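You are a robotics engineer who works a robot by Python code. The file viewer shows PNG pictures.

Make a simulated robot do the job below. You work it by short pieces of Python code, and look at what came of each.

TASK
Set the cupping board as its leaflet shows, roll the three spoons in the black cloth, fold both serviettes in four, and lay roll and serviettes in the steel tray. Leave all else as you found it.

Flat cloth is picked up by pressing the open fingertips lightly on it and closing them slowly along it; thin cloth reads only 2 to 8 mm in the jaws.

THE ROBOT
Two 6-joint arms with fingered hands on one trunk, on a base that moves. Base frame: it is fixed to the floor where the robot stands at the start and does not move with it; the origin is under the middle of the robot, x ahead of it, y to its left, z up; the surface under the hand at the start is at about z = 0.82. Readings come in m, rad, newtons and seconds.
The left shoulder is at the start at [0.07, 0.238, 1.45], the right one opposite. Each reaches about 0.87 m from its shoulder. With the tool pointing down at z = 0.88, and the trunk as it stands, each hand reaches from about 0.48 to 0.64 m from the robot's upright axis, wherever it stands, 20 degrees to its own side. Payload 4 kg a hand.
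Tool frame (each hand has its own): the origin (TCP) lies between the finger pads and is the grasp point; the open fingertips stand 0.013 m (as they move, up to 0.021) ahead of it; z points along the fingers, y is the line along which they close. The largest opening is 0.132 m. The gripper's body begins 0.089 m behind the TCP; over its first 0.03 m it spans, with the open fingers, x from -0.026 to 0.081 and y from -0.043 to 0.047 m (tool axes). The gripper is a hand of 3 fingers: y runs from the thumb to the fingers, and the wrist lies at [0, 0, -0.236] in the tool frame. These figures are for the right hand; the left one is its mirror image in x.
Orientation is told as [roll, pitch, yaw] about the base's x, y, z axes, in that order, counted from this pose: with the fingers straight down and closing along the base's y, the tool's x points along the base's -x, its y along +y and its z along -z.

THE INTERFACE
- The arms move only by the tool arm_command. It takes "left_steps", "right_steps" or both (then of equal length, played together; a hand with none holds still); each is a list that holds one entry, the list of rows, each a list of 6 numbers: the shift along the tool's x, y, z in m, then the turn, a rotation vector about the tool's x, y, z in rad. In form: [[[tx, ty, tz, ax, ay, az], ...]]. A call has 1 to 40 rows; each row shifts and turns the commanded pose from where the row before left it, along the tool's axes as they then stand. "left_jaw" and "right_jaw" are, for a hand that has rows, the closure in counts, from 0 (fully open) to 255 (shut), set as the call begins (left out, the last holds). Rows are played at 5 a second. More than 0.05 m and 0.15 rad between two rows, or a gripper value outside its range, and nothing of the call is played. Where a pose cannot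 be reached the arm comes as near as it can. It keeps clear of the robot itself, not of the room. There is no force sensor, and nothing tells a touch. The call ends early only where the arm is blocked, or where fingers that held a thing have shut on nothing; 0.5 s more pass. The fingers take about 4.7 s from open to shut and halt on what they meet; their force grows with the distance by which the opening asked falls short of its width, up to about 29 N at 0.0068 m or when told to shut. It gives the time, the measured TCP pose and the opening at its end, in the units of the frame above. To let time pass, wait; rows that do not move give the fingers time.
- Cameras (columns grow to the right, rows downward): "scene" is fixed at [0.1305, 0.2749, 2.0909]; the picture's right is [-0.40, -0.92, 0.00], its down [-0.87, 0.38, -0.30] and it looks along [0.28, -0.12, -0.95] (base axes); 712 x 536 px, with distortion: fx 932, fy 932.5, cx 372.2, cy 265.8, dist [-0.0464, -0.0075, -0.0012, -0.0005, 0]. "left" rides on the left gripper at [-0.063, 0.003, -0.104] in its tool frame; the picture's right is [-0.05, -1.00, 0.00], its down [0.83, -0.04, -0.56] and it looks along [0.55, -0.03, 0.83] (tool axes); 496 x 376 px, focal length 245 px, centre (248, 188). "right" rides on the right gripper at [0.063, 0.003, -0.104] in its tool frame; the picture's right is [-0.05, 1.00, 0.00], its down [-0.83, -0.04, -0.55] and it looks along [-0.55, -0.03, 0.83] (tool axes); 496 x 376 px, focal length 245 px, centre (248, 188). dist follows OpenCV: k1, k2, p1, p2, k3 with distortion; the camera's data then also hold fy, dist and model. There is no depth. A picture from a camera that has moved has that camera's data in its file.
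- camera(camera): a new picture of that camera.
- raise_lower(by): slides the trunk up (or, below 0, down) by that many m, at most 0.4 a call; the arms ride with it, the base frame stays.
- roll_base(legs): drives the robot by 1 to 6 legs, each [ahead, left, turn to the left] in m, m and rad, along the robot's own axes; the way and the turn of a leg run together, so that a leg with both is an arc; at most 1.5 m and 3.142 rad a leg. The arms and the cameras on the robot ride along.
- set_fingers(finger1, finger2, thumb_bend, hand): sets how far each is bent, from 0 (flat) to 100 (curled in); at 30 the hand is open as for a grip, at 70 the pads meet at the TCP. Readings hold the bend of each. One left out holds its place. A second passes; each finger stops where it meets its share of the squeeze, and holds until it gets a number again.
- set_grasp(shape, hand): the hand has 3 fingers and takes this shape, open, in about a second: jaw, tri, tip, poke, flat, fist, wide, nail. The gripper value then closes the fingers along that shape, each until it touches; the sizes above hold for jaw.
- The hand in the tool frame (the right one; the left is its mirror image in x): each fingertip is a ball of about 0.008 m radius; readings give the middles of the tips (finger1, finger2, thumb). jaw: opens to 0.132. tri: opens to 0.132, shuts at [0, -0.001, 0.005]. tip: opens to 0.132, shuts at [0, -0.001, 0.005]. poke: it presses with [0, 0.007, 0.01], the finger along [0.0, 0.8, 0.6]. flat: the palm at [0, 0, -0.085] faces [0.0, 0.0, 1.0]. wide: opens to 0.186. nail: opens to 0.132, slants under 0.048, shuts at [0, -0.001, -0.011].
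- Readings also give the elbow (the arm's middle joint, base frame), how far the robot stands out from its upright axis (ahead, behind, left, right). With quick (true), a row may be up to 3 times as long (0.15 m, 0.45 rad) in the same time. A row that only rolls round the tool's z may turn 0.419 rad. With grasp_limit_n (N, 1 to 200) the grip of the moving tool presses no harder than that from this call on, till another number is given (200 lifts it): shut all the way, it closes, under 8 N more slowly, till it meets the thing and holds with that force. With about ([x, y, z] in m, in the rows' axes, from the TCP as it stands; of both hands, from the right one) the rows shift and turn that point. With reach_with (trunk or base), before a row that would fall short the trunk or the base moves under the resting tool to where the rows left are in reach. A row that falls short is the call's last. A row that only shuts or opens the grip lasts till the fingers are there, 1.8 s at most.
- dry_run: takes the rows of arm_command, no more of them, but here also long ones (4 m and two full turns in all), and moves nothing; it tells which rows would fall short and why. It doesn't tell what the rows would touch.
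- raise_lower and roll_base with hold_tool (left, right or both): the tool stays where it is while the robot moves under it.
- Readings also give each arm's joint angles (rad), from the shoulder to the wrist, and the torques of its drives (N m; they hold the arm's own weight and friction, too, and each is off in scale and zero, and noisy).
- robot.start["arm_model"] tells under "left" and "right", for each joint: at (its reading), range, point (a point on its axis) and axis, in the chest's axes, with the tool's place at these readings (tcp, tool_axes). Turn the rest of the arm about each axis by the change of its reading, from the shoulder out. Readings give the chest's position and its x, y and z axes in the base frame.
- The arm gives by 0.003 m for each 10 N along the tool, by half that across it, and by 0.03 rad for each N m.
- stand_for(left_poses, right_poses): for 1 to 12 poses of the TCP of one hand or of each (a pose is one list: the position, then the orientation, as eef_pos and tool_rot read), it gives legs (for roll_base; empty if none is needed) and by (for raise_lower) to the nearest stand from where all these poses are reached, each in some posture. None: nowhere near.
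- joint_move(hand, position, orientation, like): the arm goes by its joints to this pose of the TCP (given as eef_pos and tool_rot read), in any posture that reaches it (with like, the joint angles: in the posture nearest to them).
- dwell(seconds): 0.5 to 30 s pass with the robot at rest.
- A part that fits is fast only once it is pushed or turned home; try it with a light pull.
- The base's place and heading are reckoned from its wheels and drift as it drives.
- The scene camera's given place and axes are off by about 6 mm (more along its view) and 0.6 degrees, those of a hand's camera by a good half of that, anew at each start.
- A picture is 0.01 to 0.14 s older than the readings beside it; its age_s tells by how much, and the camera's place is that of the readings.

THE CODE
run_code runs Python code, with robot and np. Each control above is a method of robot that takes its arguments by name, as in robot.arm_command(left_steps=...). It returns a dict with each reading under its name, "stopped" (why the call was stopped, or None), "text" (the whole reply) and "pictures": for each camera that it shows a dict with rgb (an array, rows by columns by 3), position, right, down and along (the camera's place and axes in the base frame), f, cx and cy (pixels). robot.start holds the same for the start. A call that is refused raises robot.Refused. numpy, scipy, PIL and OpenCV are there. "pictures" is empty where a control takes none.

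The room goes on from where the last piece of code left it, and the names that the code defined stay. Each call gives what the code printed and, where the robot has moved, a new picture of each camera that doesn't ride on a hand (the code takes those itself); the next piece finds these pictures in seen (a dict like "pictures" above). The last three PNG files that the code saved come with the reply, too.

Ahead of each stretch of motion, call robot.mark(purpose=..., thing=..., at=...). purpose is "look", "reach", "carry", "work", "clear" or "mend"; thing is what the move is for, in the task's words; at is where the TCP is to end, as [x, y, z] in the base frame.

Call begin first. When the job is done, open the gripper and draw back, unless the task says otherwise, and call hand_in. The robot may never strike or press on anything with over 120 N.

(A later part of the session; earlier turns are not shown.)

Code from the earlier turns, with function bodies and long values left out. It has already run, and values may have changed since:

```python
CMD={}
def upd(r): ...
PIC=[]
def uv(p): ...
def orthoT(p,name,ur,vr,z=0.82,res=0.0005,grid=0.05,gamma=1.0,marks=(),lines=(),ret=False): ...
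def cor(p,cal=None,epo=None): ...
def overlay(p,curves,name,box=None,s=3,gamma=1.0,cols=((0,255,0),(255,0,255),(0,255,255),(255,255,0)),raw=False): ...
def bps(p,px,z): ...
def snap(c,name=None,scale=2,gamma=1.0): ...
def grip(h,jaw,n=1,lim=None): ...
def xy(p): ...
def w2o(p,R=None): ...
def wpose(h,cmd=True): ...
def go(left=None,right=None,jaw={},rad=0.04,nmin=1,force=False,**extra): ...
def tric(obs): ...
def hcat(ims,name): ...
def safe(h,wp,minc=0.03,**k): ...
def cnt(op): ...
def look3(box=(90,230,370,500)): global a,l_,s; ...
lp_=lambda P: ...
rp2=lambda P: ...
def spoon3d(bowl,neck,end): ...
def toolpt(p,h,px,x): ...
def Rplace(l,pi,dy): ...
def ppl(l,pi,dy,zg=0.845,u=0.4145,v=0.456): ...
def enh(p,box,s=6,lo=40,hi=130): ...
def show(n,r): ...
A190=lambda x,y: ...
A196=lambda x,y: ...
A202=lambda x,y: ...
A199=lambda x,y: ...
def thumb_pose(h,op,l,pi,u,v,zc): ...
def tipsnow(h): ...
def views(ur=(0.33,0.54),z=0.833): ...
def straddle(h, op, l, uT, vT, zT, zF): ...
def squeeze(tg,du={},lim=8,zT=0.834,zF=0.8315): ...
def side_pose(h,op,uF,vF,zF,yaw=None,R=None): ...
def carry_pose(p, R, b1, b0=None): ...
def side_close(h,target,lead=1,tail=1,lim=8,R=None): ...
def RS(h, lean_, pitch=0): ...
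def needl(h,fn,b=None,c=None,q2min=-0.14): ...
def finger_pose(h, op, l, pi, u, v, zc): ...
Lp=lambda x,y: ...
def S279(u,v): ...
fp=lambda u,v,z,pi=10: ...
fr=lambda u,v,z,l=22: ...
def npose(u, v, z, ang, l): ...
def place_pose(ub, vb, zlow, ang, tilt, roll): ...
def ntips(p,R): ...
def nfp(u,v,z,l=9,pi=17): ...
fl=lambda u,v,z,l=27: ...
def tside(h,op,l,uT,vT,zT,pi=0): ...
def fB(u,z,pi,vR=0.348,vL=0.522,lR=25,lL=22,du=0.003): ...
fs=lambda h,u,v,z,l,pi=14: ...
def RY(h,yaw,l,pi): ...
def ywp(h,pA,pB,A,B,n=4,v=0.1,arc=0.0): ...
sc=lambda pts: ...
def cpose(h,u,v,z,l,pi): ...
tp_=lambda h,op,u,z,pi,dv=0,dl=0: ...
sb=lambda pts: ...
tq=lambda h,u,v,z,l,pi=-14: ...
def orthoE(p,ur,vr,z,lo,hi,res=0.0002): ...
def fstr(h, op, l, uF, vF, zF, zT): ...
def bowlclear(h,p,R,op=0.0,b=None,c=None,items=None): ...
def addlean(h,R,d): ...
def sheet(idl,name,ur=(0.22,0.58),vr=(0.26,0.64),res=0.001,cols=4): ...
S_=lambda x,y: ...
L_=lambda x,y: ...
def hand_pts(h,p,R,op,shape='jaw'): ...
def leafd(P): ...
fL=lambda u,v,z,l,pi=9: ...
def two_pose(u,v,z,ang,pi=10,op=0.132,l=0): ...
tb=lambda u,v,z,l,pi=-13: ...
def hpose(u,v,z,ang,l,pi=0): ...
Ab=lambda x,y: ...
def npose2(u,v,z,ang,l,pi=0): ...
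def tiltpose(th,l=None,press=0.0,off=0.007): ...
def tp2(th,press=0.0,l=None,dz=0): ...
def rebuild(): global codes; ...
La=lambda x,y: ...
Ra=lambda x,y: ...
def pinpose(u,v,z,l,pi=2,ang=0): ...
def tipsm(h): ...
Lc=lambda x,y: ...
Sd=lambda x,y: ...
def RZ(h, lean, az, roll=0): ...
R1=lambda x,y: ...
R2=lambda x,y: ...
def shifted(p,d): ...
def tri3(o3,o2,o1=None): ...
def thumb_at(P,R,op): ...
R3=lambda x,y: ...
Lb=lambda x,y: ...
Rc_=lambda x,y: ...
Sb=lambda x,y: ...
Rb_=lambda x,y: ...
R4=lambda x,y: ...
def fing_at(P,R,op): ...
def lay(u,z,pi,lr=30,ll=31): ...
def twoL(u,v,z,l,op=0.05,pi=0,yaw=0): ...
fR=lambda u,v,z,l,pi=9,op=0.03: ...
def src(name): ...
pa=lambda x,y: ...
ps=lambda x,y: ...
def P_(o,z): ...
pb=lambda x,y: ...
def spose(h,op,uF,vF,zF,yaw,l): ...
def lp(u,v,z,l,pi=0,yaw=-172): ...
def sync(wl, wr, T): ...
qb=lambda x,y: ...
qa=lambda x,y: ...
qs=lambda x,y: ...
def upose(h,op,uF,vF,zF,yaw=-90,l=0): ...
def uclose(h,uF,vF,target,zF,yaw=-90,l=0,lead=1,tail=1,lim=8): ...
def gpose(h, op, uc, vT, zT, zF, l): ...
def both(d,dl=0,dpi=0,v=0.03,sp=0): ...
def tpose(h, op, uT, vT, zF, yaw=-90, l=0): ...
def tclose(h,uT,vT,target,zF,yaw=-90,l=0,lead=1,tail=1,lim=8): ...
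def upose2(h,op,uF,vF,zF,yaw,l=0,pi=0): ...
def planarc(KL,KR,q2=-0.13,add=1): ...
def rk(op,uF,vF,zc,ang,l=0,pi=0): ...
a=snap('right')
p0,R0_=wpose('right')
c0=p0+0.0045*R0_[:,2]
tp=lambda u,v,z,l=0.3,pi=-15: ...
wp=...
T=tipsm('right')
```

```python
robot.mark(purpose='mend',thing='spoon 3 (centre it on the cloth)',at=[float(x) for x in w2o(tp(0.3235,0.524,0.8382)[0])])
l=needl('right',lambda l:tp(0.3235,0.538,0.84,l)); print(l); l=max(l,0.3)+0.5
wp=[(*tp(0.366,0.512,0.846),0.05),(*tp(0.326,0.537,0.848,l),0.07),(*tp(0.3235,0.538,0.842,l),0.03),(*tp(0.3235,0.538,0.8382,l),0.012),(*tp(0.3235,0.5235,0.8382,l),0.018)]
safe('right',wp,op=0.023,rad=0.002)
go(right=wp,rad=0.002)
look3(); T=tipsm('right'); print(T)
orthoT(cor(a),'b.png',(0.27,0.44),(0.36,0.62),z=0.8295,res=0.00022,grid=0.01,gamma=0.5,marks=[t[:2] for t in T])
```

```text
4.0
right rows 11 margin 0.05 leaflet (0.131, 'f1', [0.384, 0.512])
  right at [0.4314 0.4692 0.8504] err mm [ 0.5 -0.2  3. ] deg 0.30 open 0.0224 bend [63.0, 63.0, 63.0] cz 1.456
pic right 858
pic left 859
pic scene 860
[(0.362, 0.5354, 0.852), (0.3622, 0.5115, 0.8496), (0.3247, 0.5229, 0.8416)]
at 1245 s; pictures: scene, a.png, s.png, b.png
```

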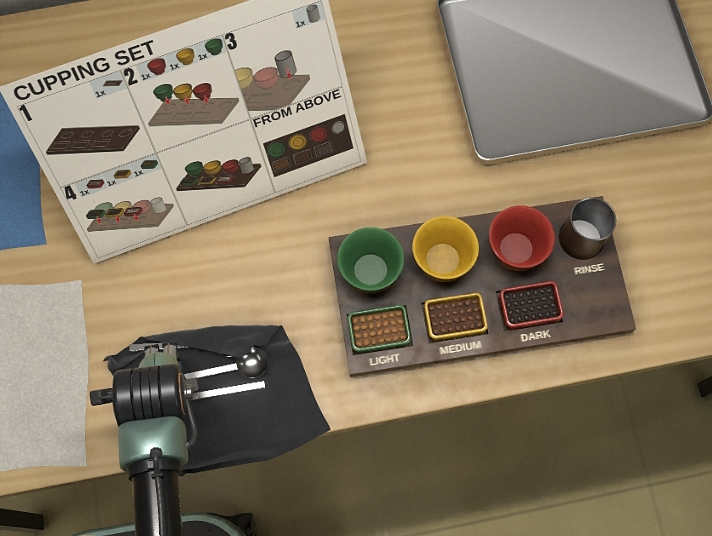

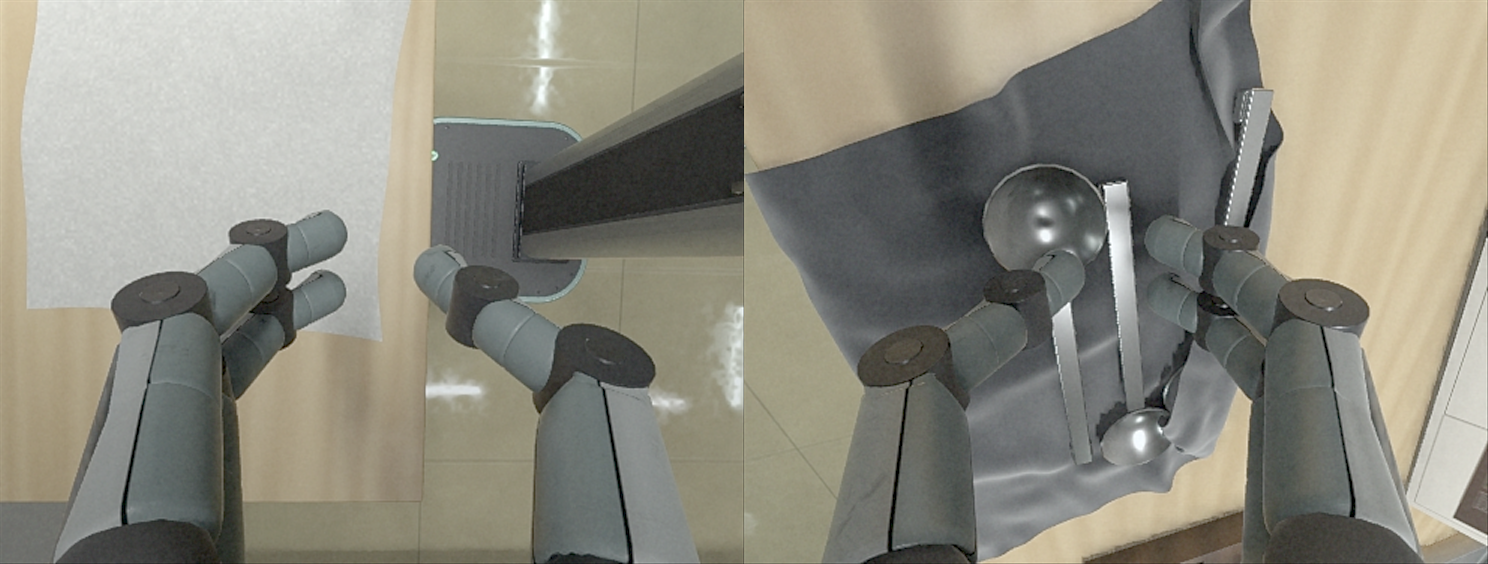

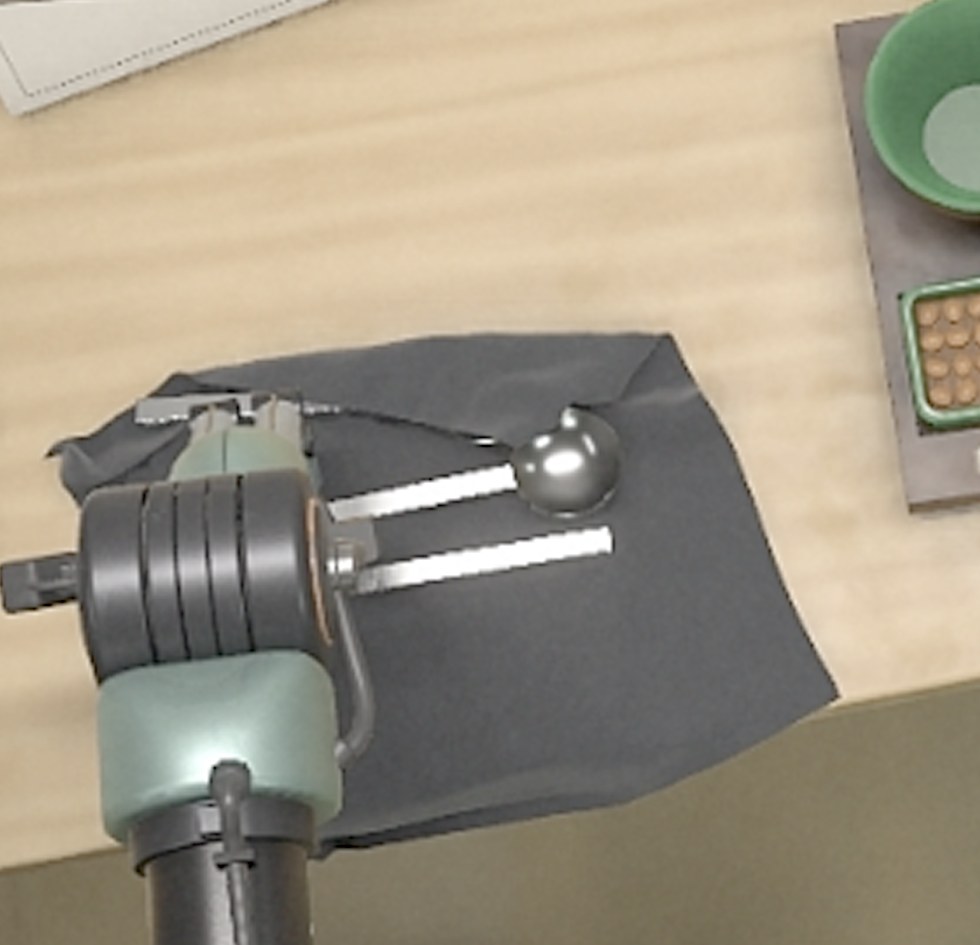

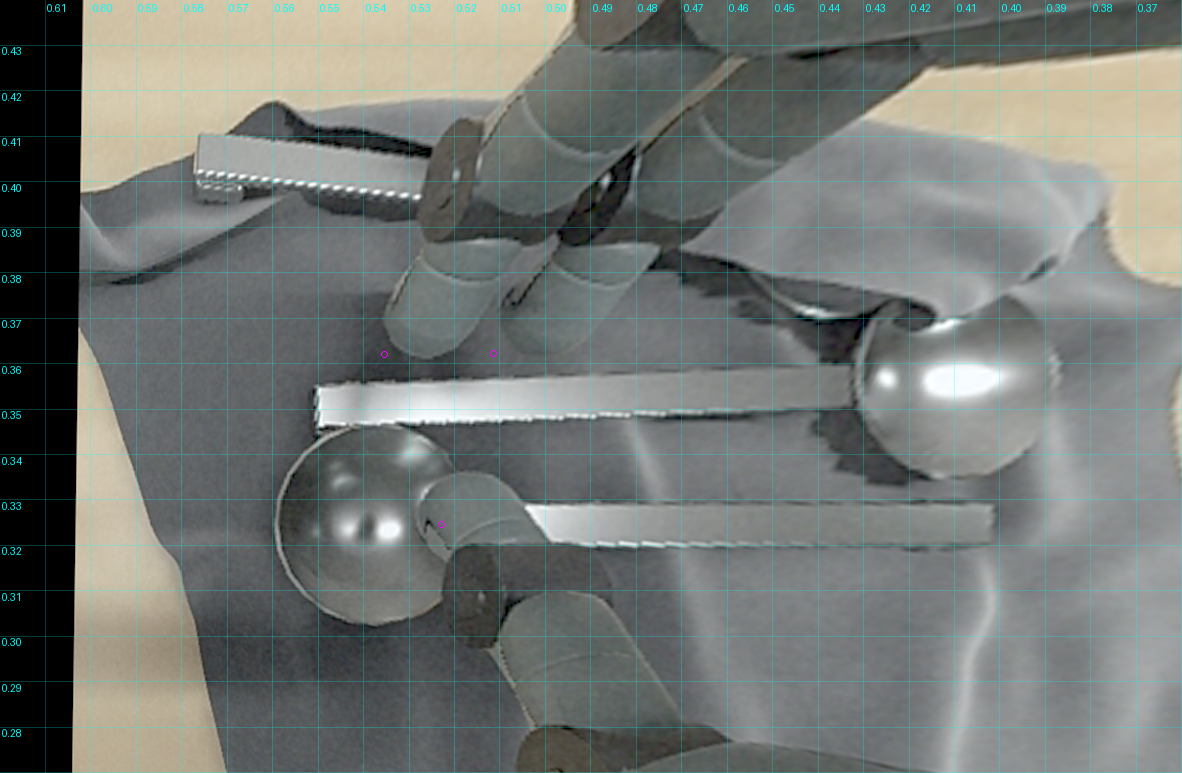

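```python
i1=overlay(PIC[858],[],None,box=(230,210,350,340),s=6,gamma=0.5)
i2=overlay(PIC[855],[],None,box=(190,210,310,340),s=6,gamma=0.5)
hcat([i1,i2],'a.png')
overlay(PIC[860],[],'b.png',box=(190,310,310,390),s=10,gamma=0.5)
src('overlay'); src('hand_pts'); src('leafd')
```

```text
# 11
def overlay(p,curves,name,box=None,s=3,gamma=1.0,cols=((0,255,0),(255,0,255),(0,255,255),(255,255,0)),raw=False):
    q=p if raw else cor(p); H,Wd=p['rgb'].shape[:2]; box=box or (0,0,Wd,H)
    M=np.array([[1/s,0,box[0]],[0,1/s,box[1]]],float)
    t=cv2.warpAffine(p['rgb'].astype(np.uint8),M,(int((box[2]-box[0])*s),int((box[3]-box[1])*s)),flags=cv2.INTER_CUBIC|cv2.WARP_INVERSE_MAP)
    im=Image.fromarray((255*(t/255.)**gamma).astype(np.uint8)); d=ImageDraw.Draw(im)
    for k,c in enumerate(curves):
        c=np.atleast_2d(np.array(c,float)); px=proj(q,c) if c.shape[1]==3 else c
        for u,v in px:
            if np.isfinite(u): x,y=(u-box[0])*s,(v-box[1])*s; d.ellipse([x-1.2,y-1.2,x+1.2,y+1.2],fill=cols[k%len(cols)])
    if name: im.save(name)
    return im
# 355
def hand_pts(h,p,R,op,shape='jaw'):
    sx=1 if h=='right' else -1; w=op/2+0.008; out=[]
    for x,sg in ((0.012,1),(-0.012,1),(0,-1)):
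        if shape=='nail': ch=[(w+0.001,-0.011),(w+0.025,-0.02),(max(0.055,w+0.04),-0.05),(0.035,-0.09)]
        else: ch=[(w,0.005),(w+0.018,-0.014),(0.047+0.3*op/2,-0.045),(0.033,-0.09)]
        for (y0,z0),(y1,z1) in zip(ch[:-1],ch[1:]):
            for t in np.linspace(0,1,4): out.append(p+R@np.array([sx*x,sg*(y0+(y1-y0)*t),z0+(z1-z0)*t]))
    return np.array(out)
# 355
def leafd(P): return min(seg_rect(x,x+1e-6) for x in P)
at 1245 s; pictures: a.png, b.png
```

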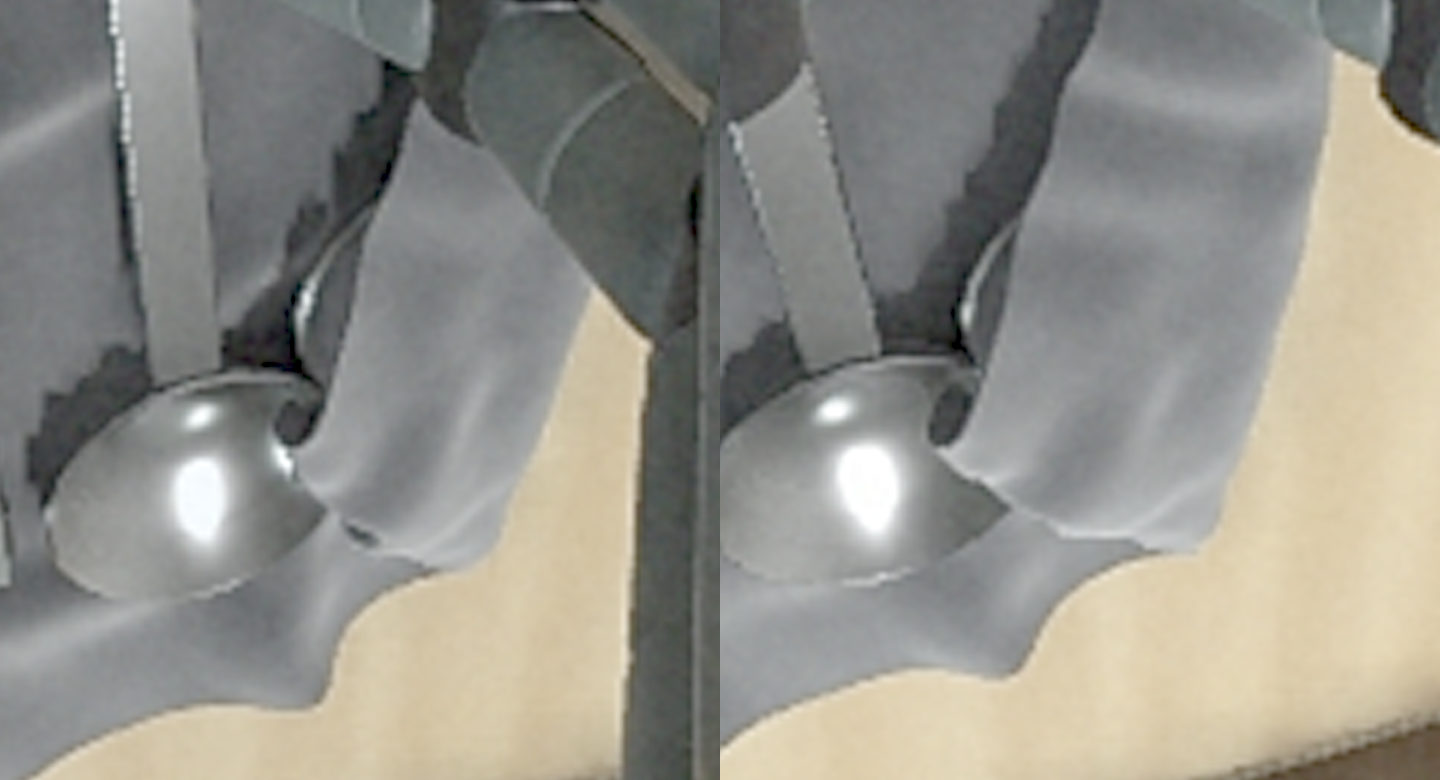

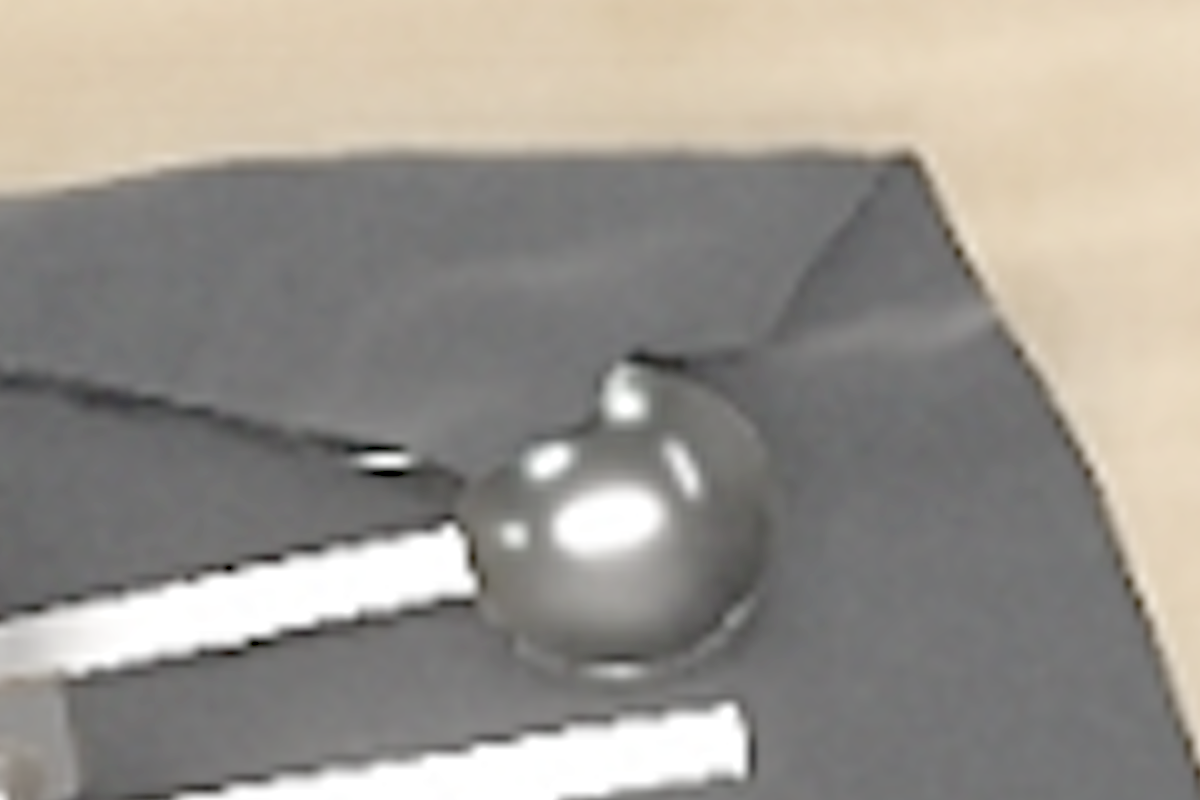

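```python
show('c 858/855',tric([(PIC[858],279.7,285.8),(PIC[855],226.7,284.5)]))
for z in (0.83,0.84,0.845,0.85,0.855):
    print(z,uv(bps(PIC[858],np.array([[279.7,285.8]]),z)[0]).round(4),uv(bps(PIC[855],np.array([[226.7,284.5]]),z)[0]).round(4),(uv(bps(PIC[860],np.array([[237,359.]]),z)[0])+[-0.005,0.009]).round(4))
for px in ((250,352),(253,345.5),(267,344.5),(280,326),(190,347.5),(210,351),(228,355)):
    print(px,(uv(bps(PIC[860],np.array([px],float),0.836)[0])+[-0.005,0.009]).round(4))
print('bowl2 scene',uv(bps(PIC[860],np.array([[251.7,362.]]),0.831)[0]))
```

```text
c 858/855 [0.366  0.4283] 0.8403 [0.001 0.001]
0.83 [0.3706 0.4129] [0.3664 0.4156] [0.3614 0.4325]
0.84 [0.3665 0.4263] [0.3659 0.4296] [0.359  0.4315]
0.845 [0.3645 0.433 ] [0.3656 0.4366] [0.3578 0.431 ]
0.85 [0.3625 0.4397] [0.3653 0.4436] [0.3567 0.4305]
0.855 [0.3604 0.4464] [0.365  0.4505] [0.3555 0.43  ]
(250, 352) [0.3663 0.4129]
(253, 345.5) [0.3745 0.4075]
(267, 344.5) [0.3723 0.3884]
(280, 326) [0.3948 0.3666]
(190, 347.5) [0.388  0.4931]
(210, 351) [0.378  0.4667]
(228, 355) [0.3678 0.4432]
bowl2 scene [0.3582 0.4042]
at 1245 s; pictures: none, as the robot has not moved
```

```python
robot.mark(purpose='mend',thing='black cloth (open the far flap to free spoon 1)',at=[float(x) for x in w2o(tpose('right',0.0224,0.351,0.431,0.8345)[0])])
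wp=[(*tp(0.3235,0.522,0.853,4),0.05),(*tpose('right',0.0224,0.345,0.44,0.853),0.10),(*tpose('right',0.0224,0.351,0.431,0.845),0.05),(*tpose('right',0.0224,0.351,0.431,0.8348),0.02)]
safe('right',wp,op=0.023,rad=0.005)
go(right=wp,rad=0.005)
a1=snap('right'); print(tipsm('right'))
tclose('right',0.3525,0.431,0.0,0.8348,lim=8)
a=snap('right'); print(tipsm('right'))
hcat([overlay(k,[],None,s=1.5,gamma=0.55) for k in (a1,a)],'a.png')
```

```text
right rows 10 margin 0.10 leaflet (0.134, 'f1', [0.371, 0.431])
  right at [0.4448 0.3731 0.8476] err mm [ 0.  -0.6 -0.2] deg 0.26 open 0.022 bend [63.0, 63.0, 63.0] cz 1.4559
pic right 861
[(0.3906, 0.4425, 0.8429), (0.3902, 0.4185, 0.8424), (0.3492, 0.4302, 0.8425)]
  right at [0.435  0.3751 0.8477] err mm [-0.2 -0.2 -0.1] deg 0.26 open 0.0 bend [71.0, 70.0, 70.0] cz 1.4559
pic right 862
[(0.3656, 0.4429, 0.8419), (0.3665, 0.4183, 0.8409), (0.3574, 0.4318, 0.8428)]
at 1250 s; pictures: scene, a.png
```

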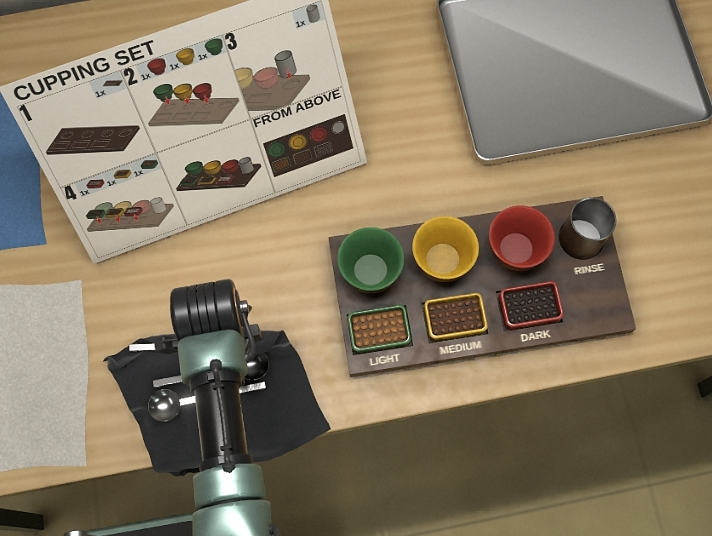

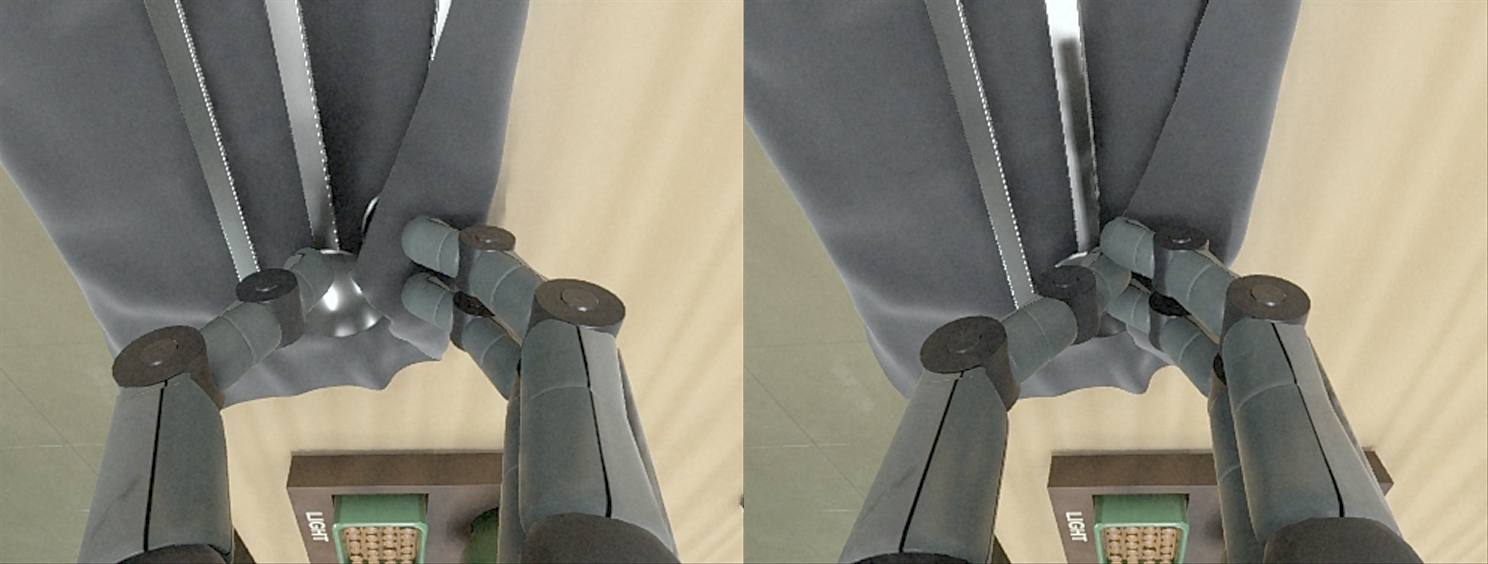

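```python
wp=[(*cpose('right',0.375,0.427,0.8465,0,0),0.04),(*cpose('right',0.392,0.421,0.849,0,0),0.05)]
go(right=wp,rad=0.005)
look3()
```

```text
right at [0.4638 0.3597 0.8527] err mm [ 0.1 -0.7 -0.3] deg 0.26 open 0.0 bend [71.0, 72.0, 70.0] cz 1.4559
pic right 863
pic left 864
pic scene 865
at 1253 s; pictures: scene, a.png, s.png
```

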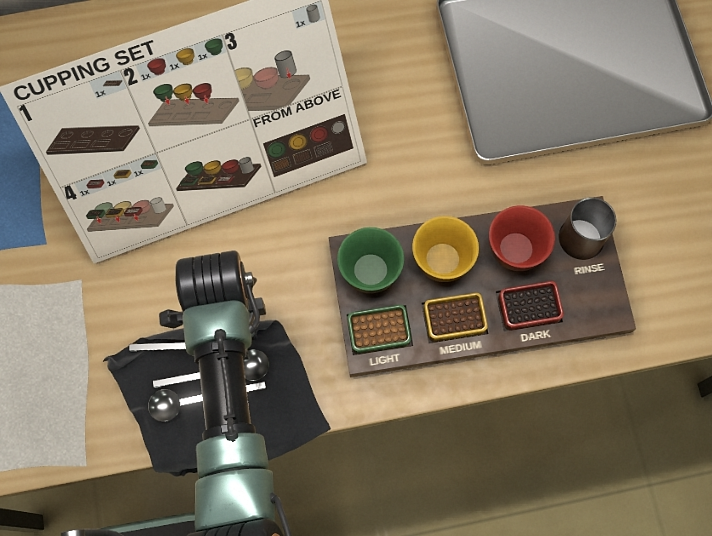

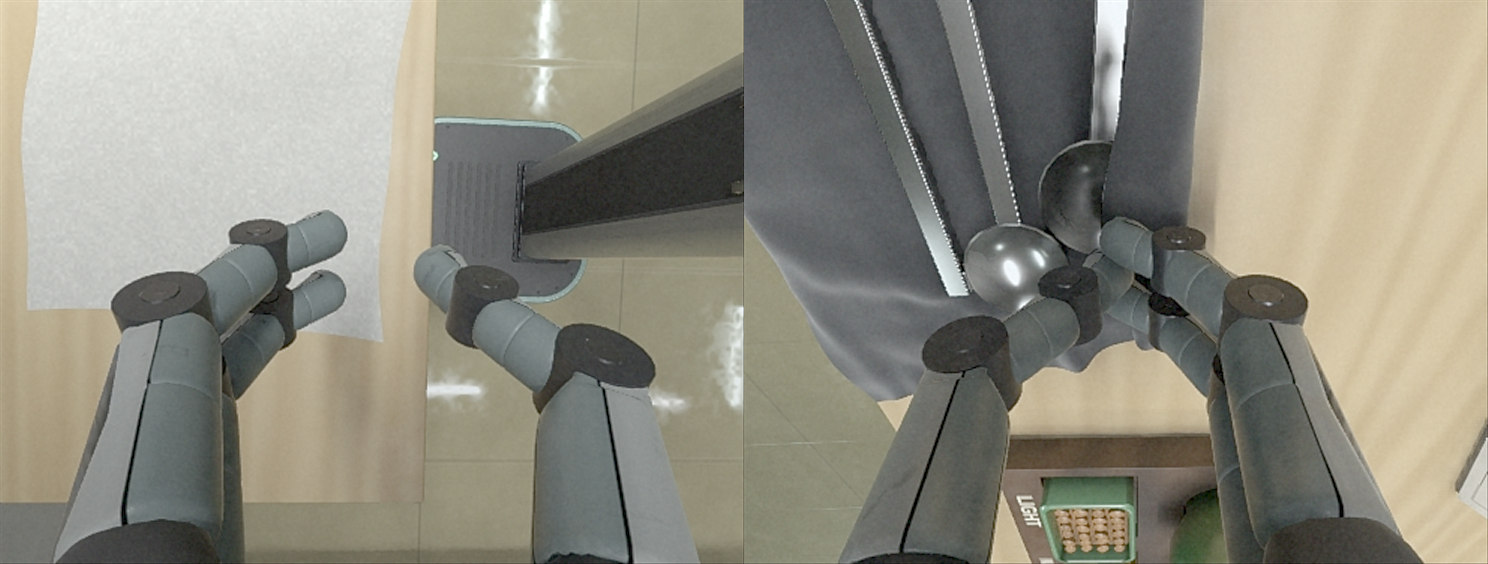

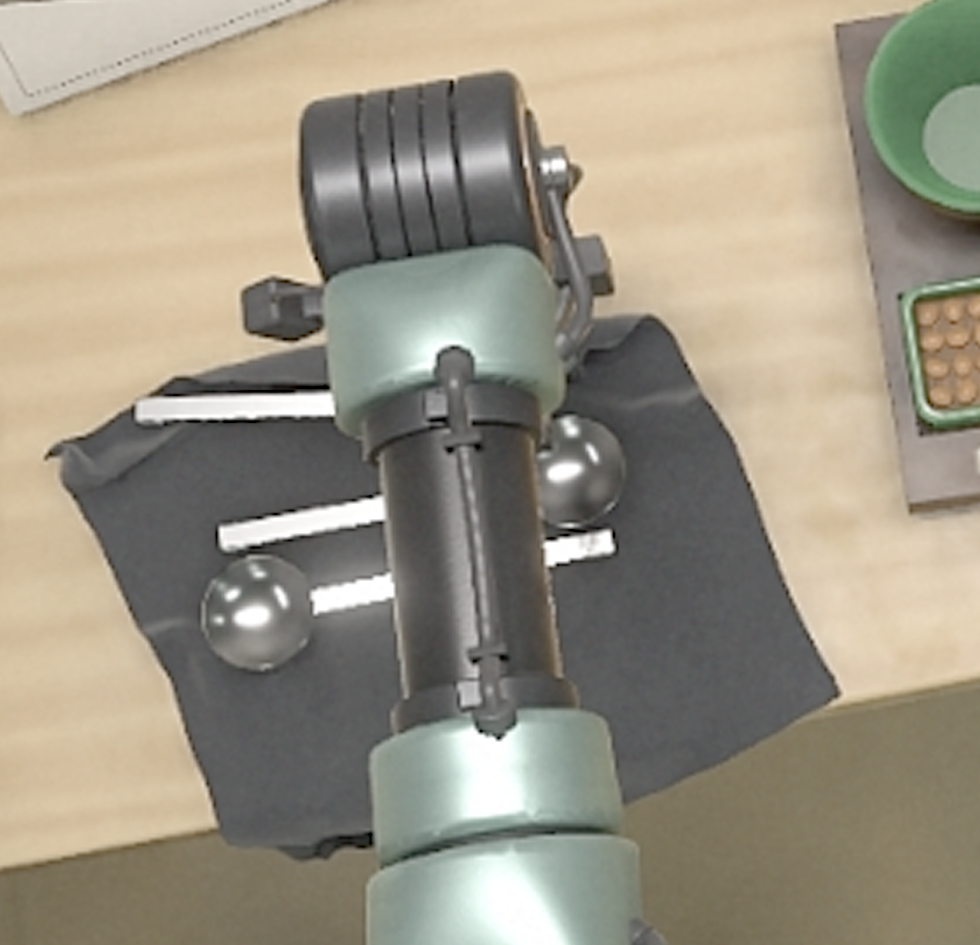

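```python
wp=[(*cpose('right',0.425,0.408,0.852,0,-4),0.07),(*cpose('right',0.455,0.397,0.836,0,-8),0.06)]
safe('right',wp,op=0.0,rad=0.01)
go(right=wp,rad=0.01)
look3(); orthoT(cor(a),'b.png',(0.33,0.50),(0.32,0.54),z=0.824,res=0.00025,grid=0.01,gamma=0.5)
```

```text
right rows 6 margin 0.36 leaflet (0.076, 'f1', [0.454, 0.397])
  right at [0.521  0.3258 0.8391] err mm [-0.4 -0.8 -0.9] deg 0.22 open 0.0 bend [71.0, 72.0, 70.0] cz 1.4559
pic right 866
pic left 867
pic scene 868
at 1258 s; pictures: scene, a.png, s.png, b.png
```

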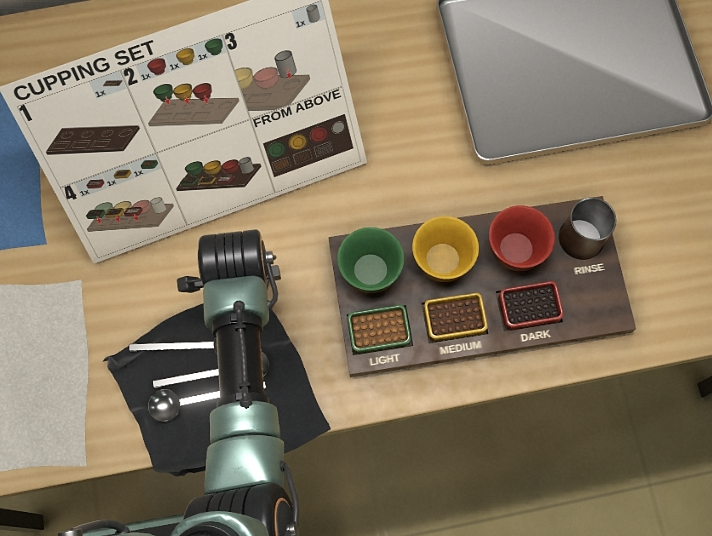

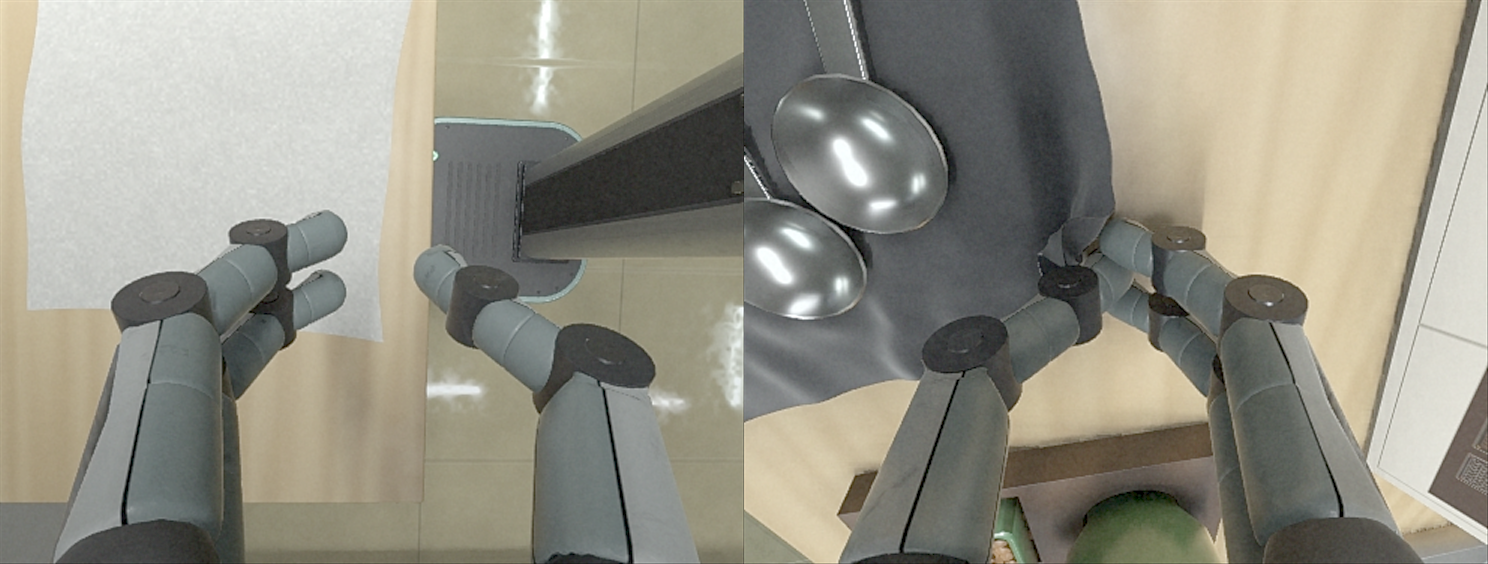

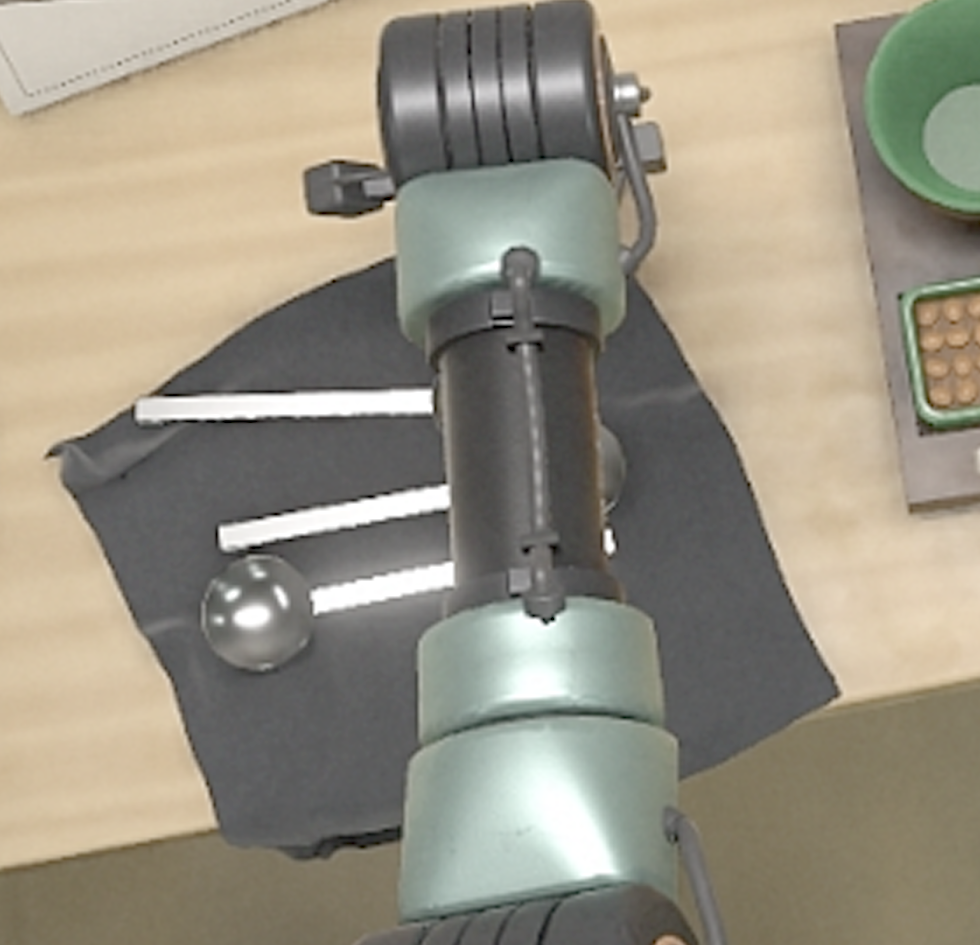

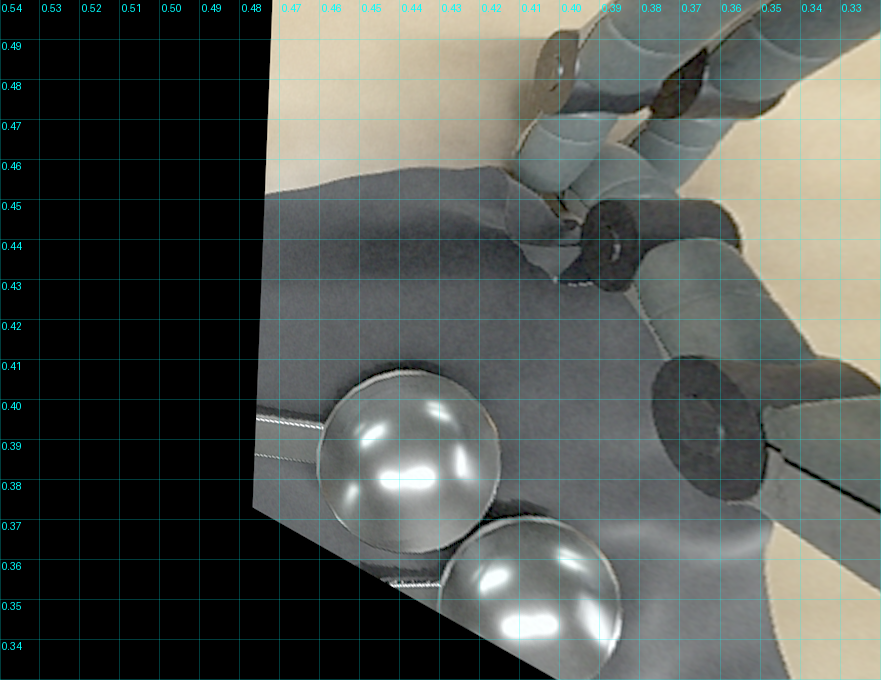

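```python
wp=[(*cpose('right',0.460,0.395,0.8365,0,-8),0.008),(*cpose('right',0.470,0.393,0.846,0,-8),0.03),(*cpose('right',0.455,0.41,0.872,0,-5),0.08),(*npose(0.398,0.487,0.885,-7.5,1),0.12)]
safe('right',wp,op=0.022,rad=0.008)
go(right=wp,rad=0.008,jaw={'right':cnt(0.022)})
robot.mark(purpose='reach',thing='spoon 1',at=[float(x) for x in w2o(npose(0.395,0.4896,0.828,-7.5,0.3)[0])])
r=upd(robot.set_grasp(shape='nail',hand='right')); CMD.pop('right',None)
go(right=[(*npose(0.395,0.4896,0.862,-7.5,0.5),0.05)],jaw={'right':211},nmin=18,grasp_limit_n=8)
look3(); T=tipsm('right'); print(T)
orthoT(cor(a),'b.png',(0.29,0.49),(0.35,0.61),z=0.831,res=0.00022,grid=0.01,gamma=0.5,marks=[t[:2] for t in T])
```

```text
right rows 12 margin 0.18 leaflet (0.069, 'f1', [0.467, 0.394])
  right at [0.4807 0.4241 0.8741] err mm [ 0.2 -0.7  0.1] deg 0.12 open 0.022 bend [63.0, 63.0, 63.0] cz 1.4559
  right at [0.4781 0.4273 0.8511] err mm [ 0.2 -0.4  0.1] deg 0.12 open 0.0229 bend [69.0, 69.0, 52.0] cz 1.4559
pic right 869
pic left 870
pic scene 871
[(0.4154, 0.4988, 0.8614), (0.4138, 0.4747, 0.8625), (0.3753, 0.4916, 0.8632)]
at 1270 s; pictures: scene, a.png, s.png, b.png
```

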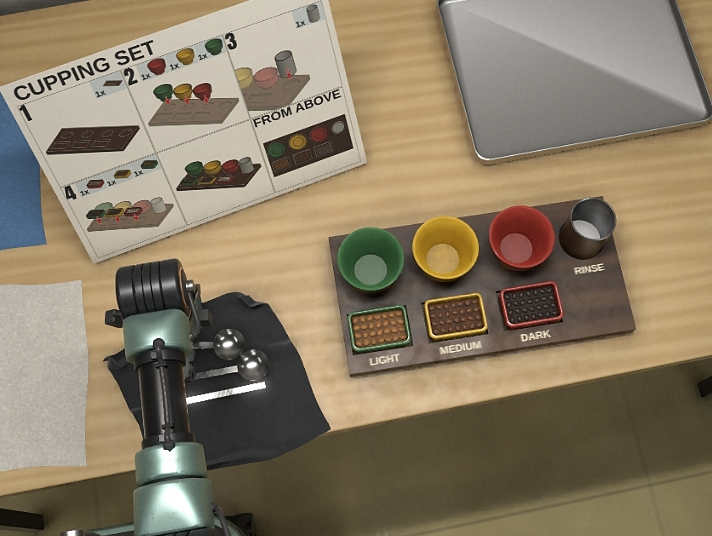

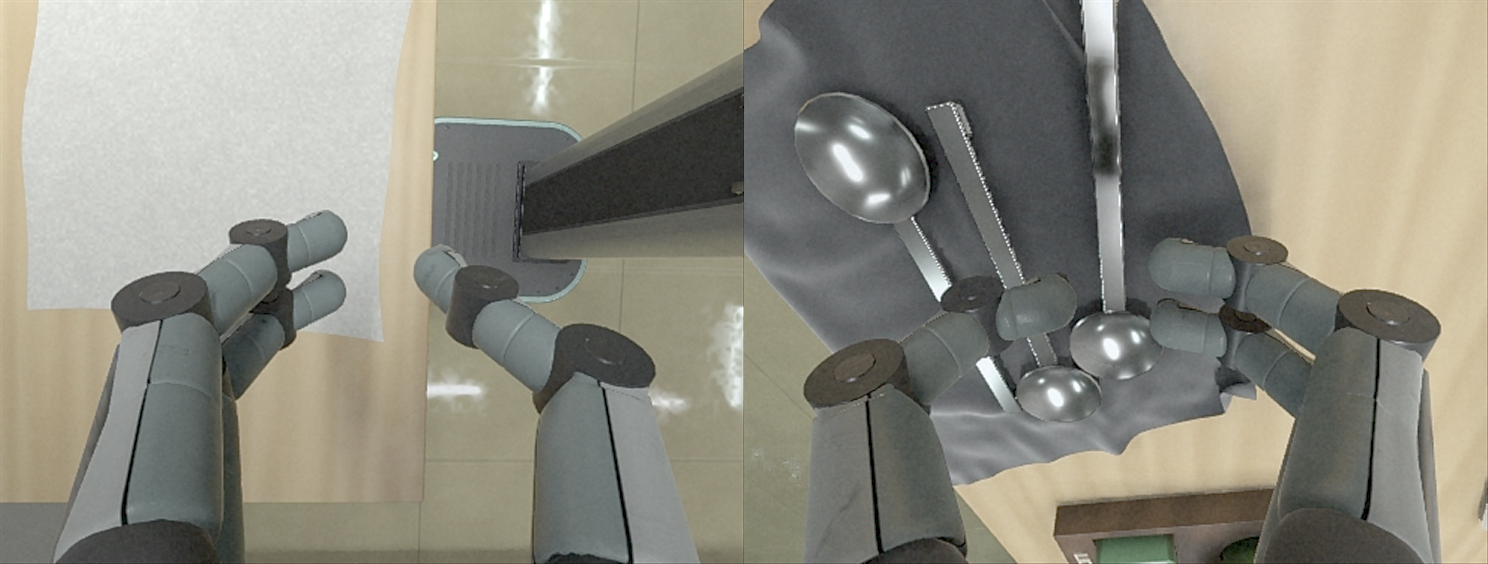

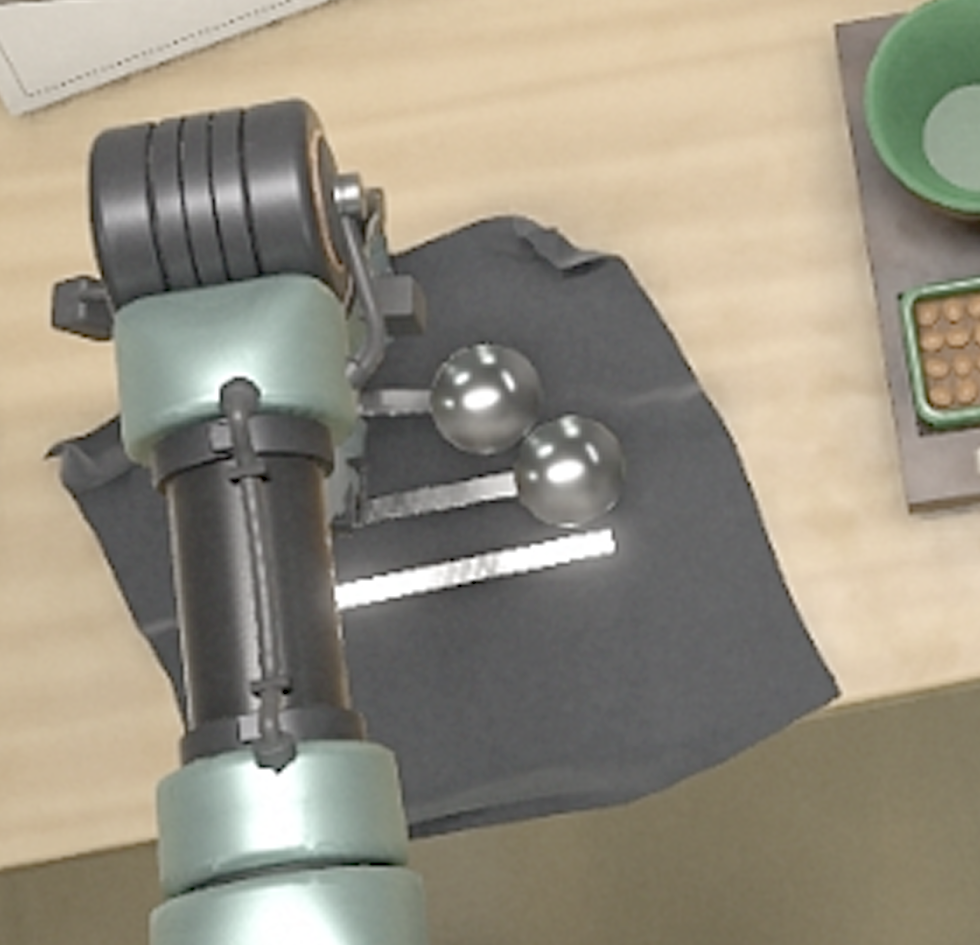

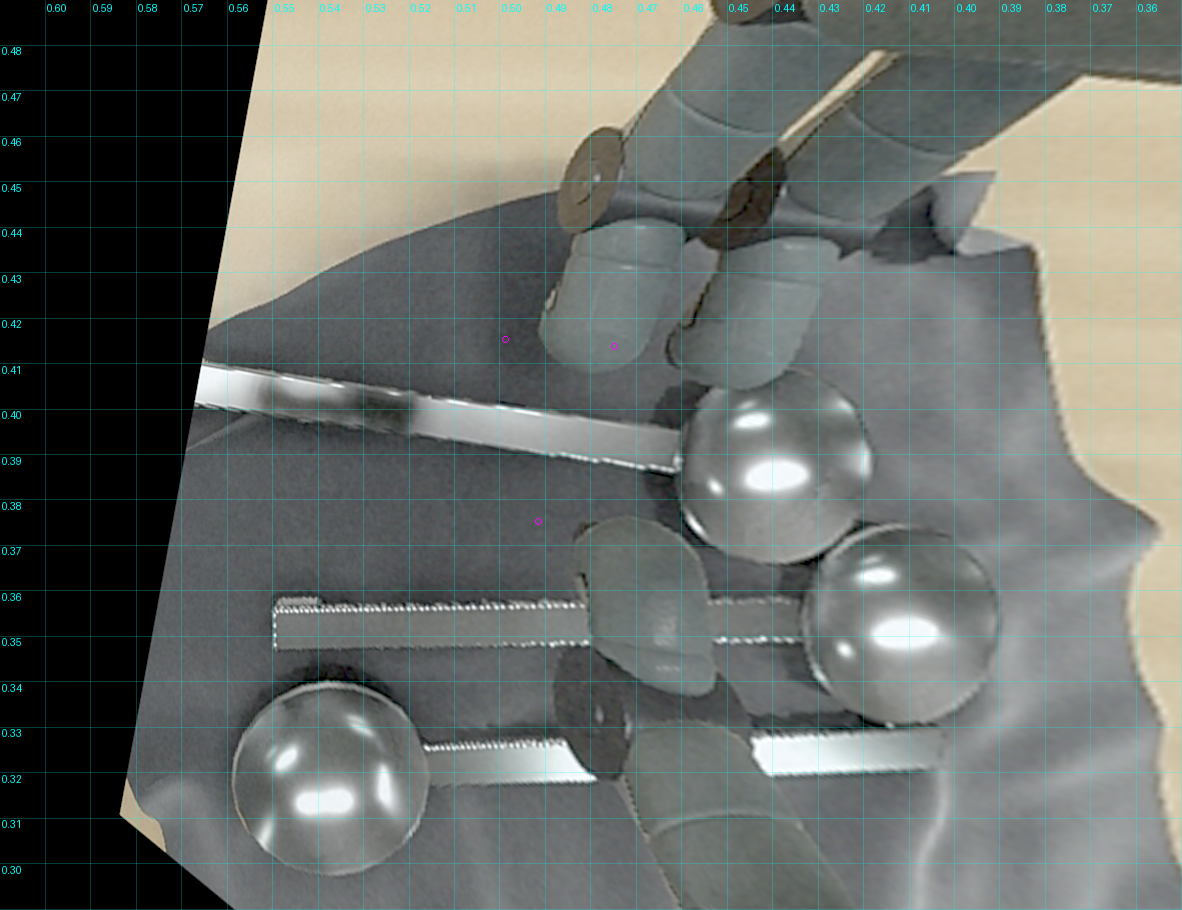

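```python
wp=[(*npose(0.3975,0.490,0.843,-7.5,0.3),0.06),(*npose(0.399,0.490,0.8358,-7.5,0.3),0.025),(*npose(0.405,0.4892,0.8322,-7.5,0.3),0.02),(*npose(0.411,0.4885,0.8298,-7.5,0.3),0.02)]
go(right=wp,rad=0.003)
a1=snap('right'); print(tipsm('right'))
grip('right',255,1,lim=6)
a=snap('right'); print(tipsm('right'))
hcat([overlay(k,[],None,s=1.5,gamma=0.55) for k in (a1,a)],'a.png')
```

```text
right at [0.4929 0.423  0.8189] err mm [-0.6 -1.   0.1] deg 0.39 open 0.0229 bend [69.0, 69.0, 52.0] cz 1.4559
pic right 872
[(0.4307, 0.4971, 0.829), (0.4291, 0.473, 0.8303), (0.3907, 0.4899, 0.8311)]
 grip right t 1274.2 open 0.0064 bend [73.0, 75.0, 57.0] tips [[0.0121, 0.0116, -0.0107], [-0.012, 0.0071, -0.0108], [-0.0002, -0.0136, -0.0125]] None
pic right 873
[(0.424, 0.4985, 0.8296), (0.4164, 0.4752, 0.8297), (0.3974, 0.4896, 0.8314)]
at 1274 s; pictures: scene, a.png
```

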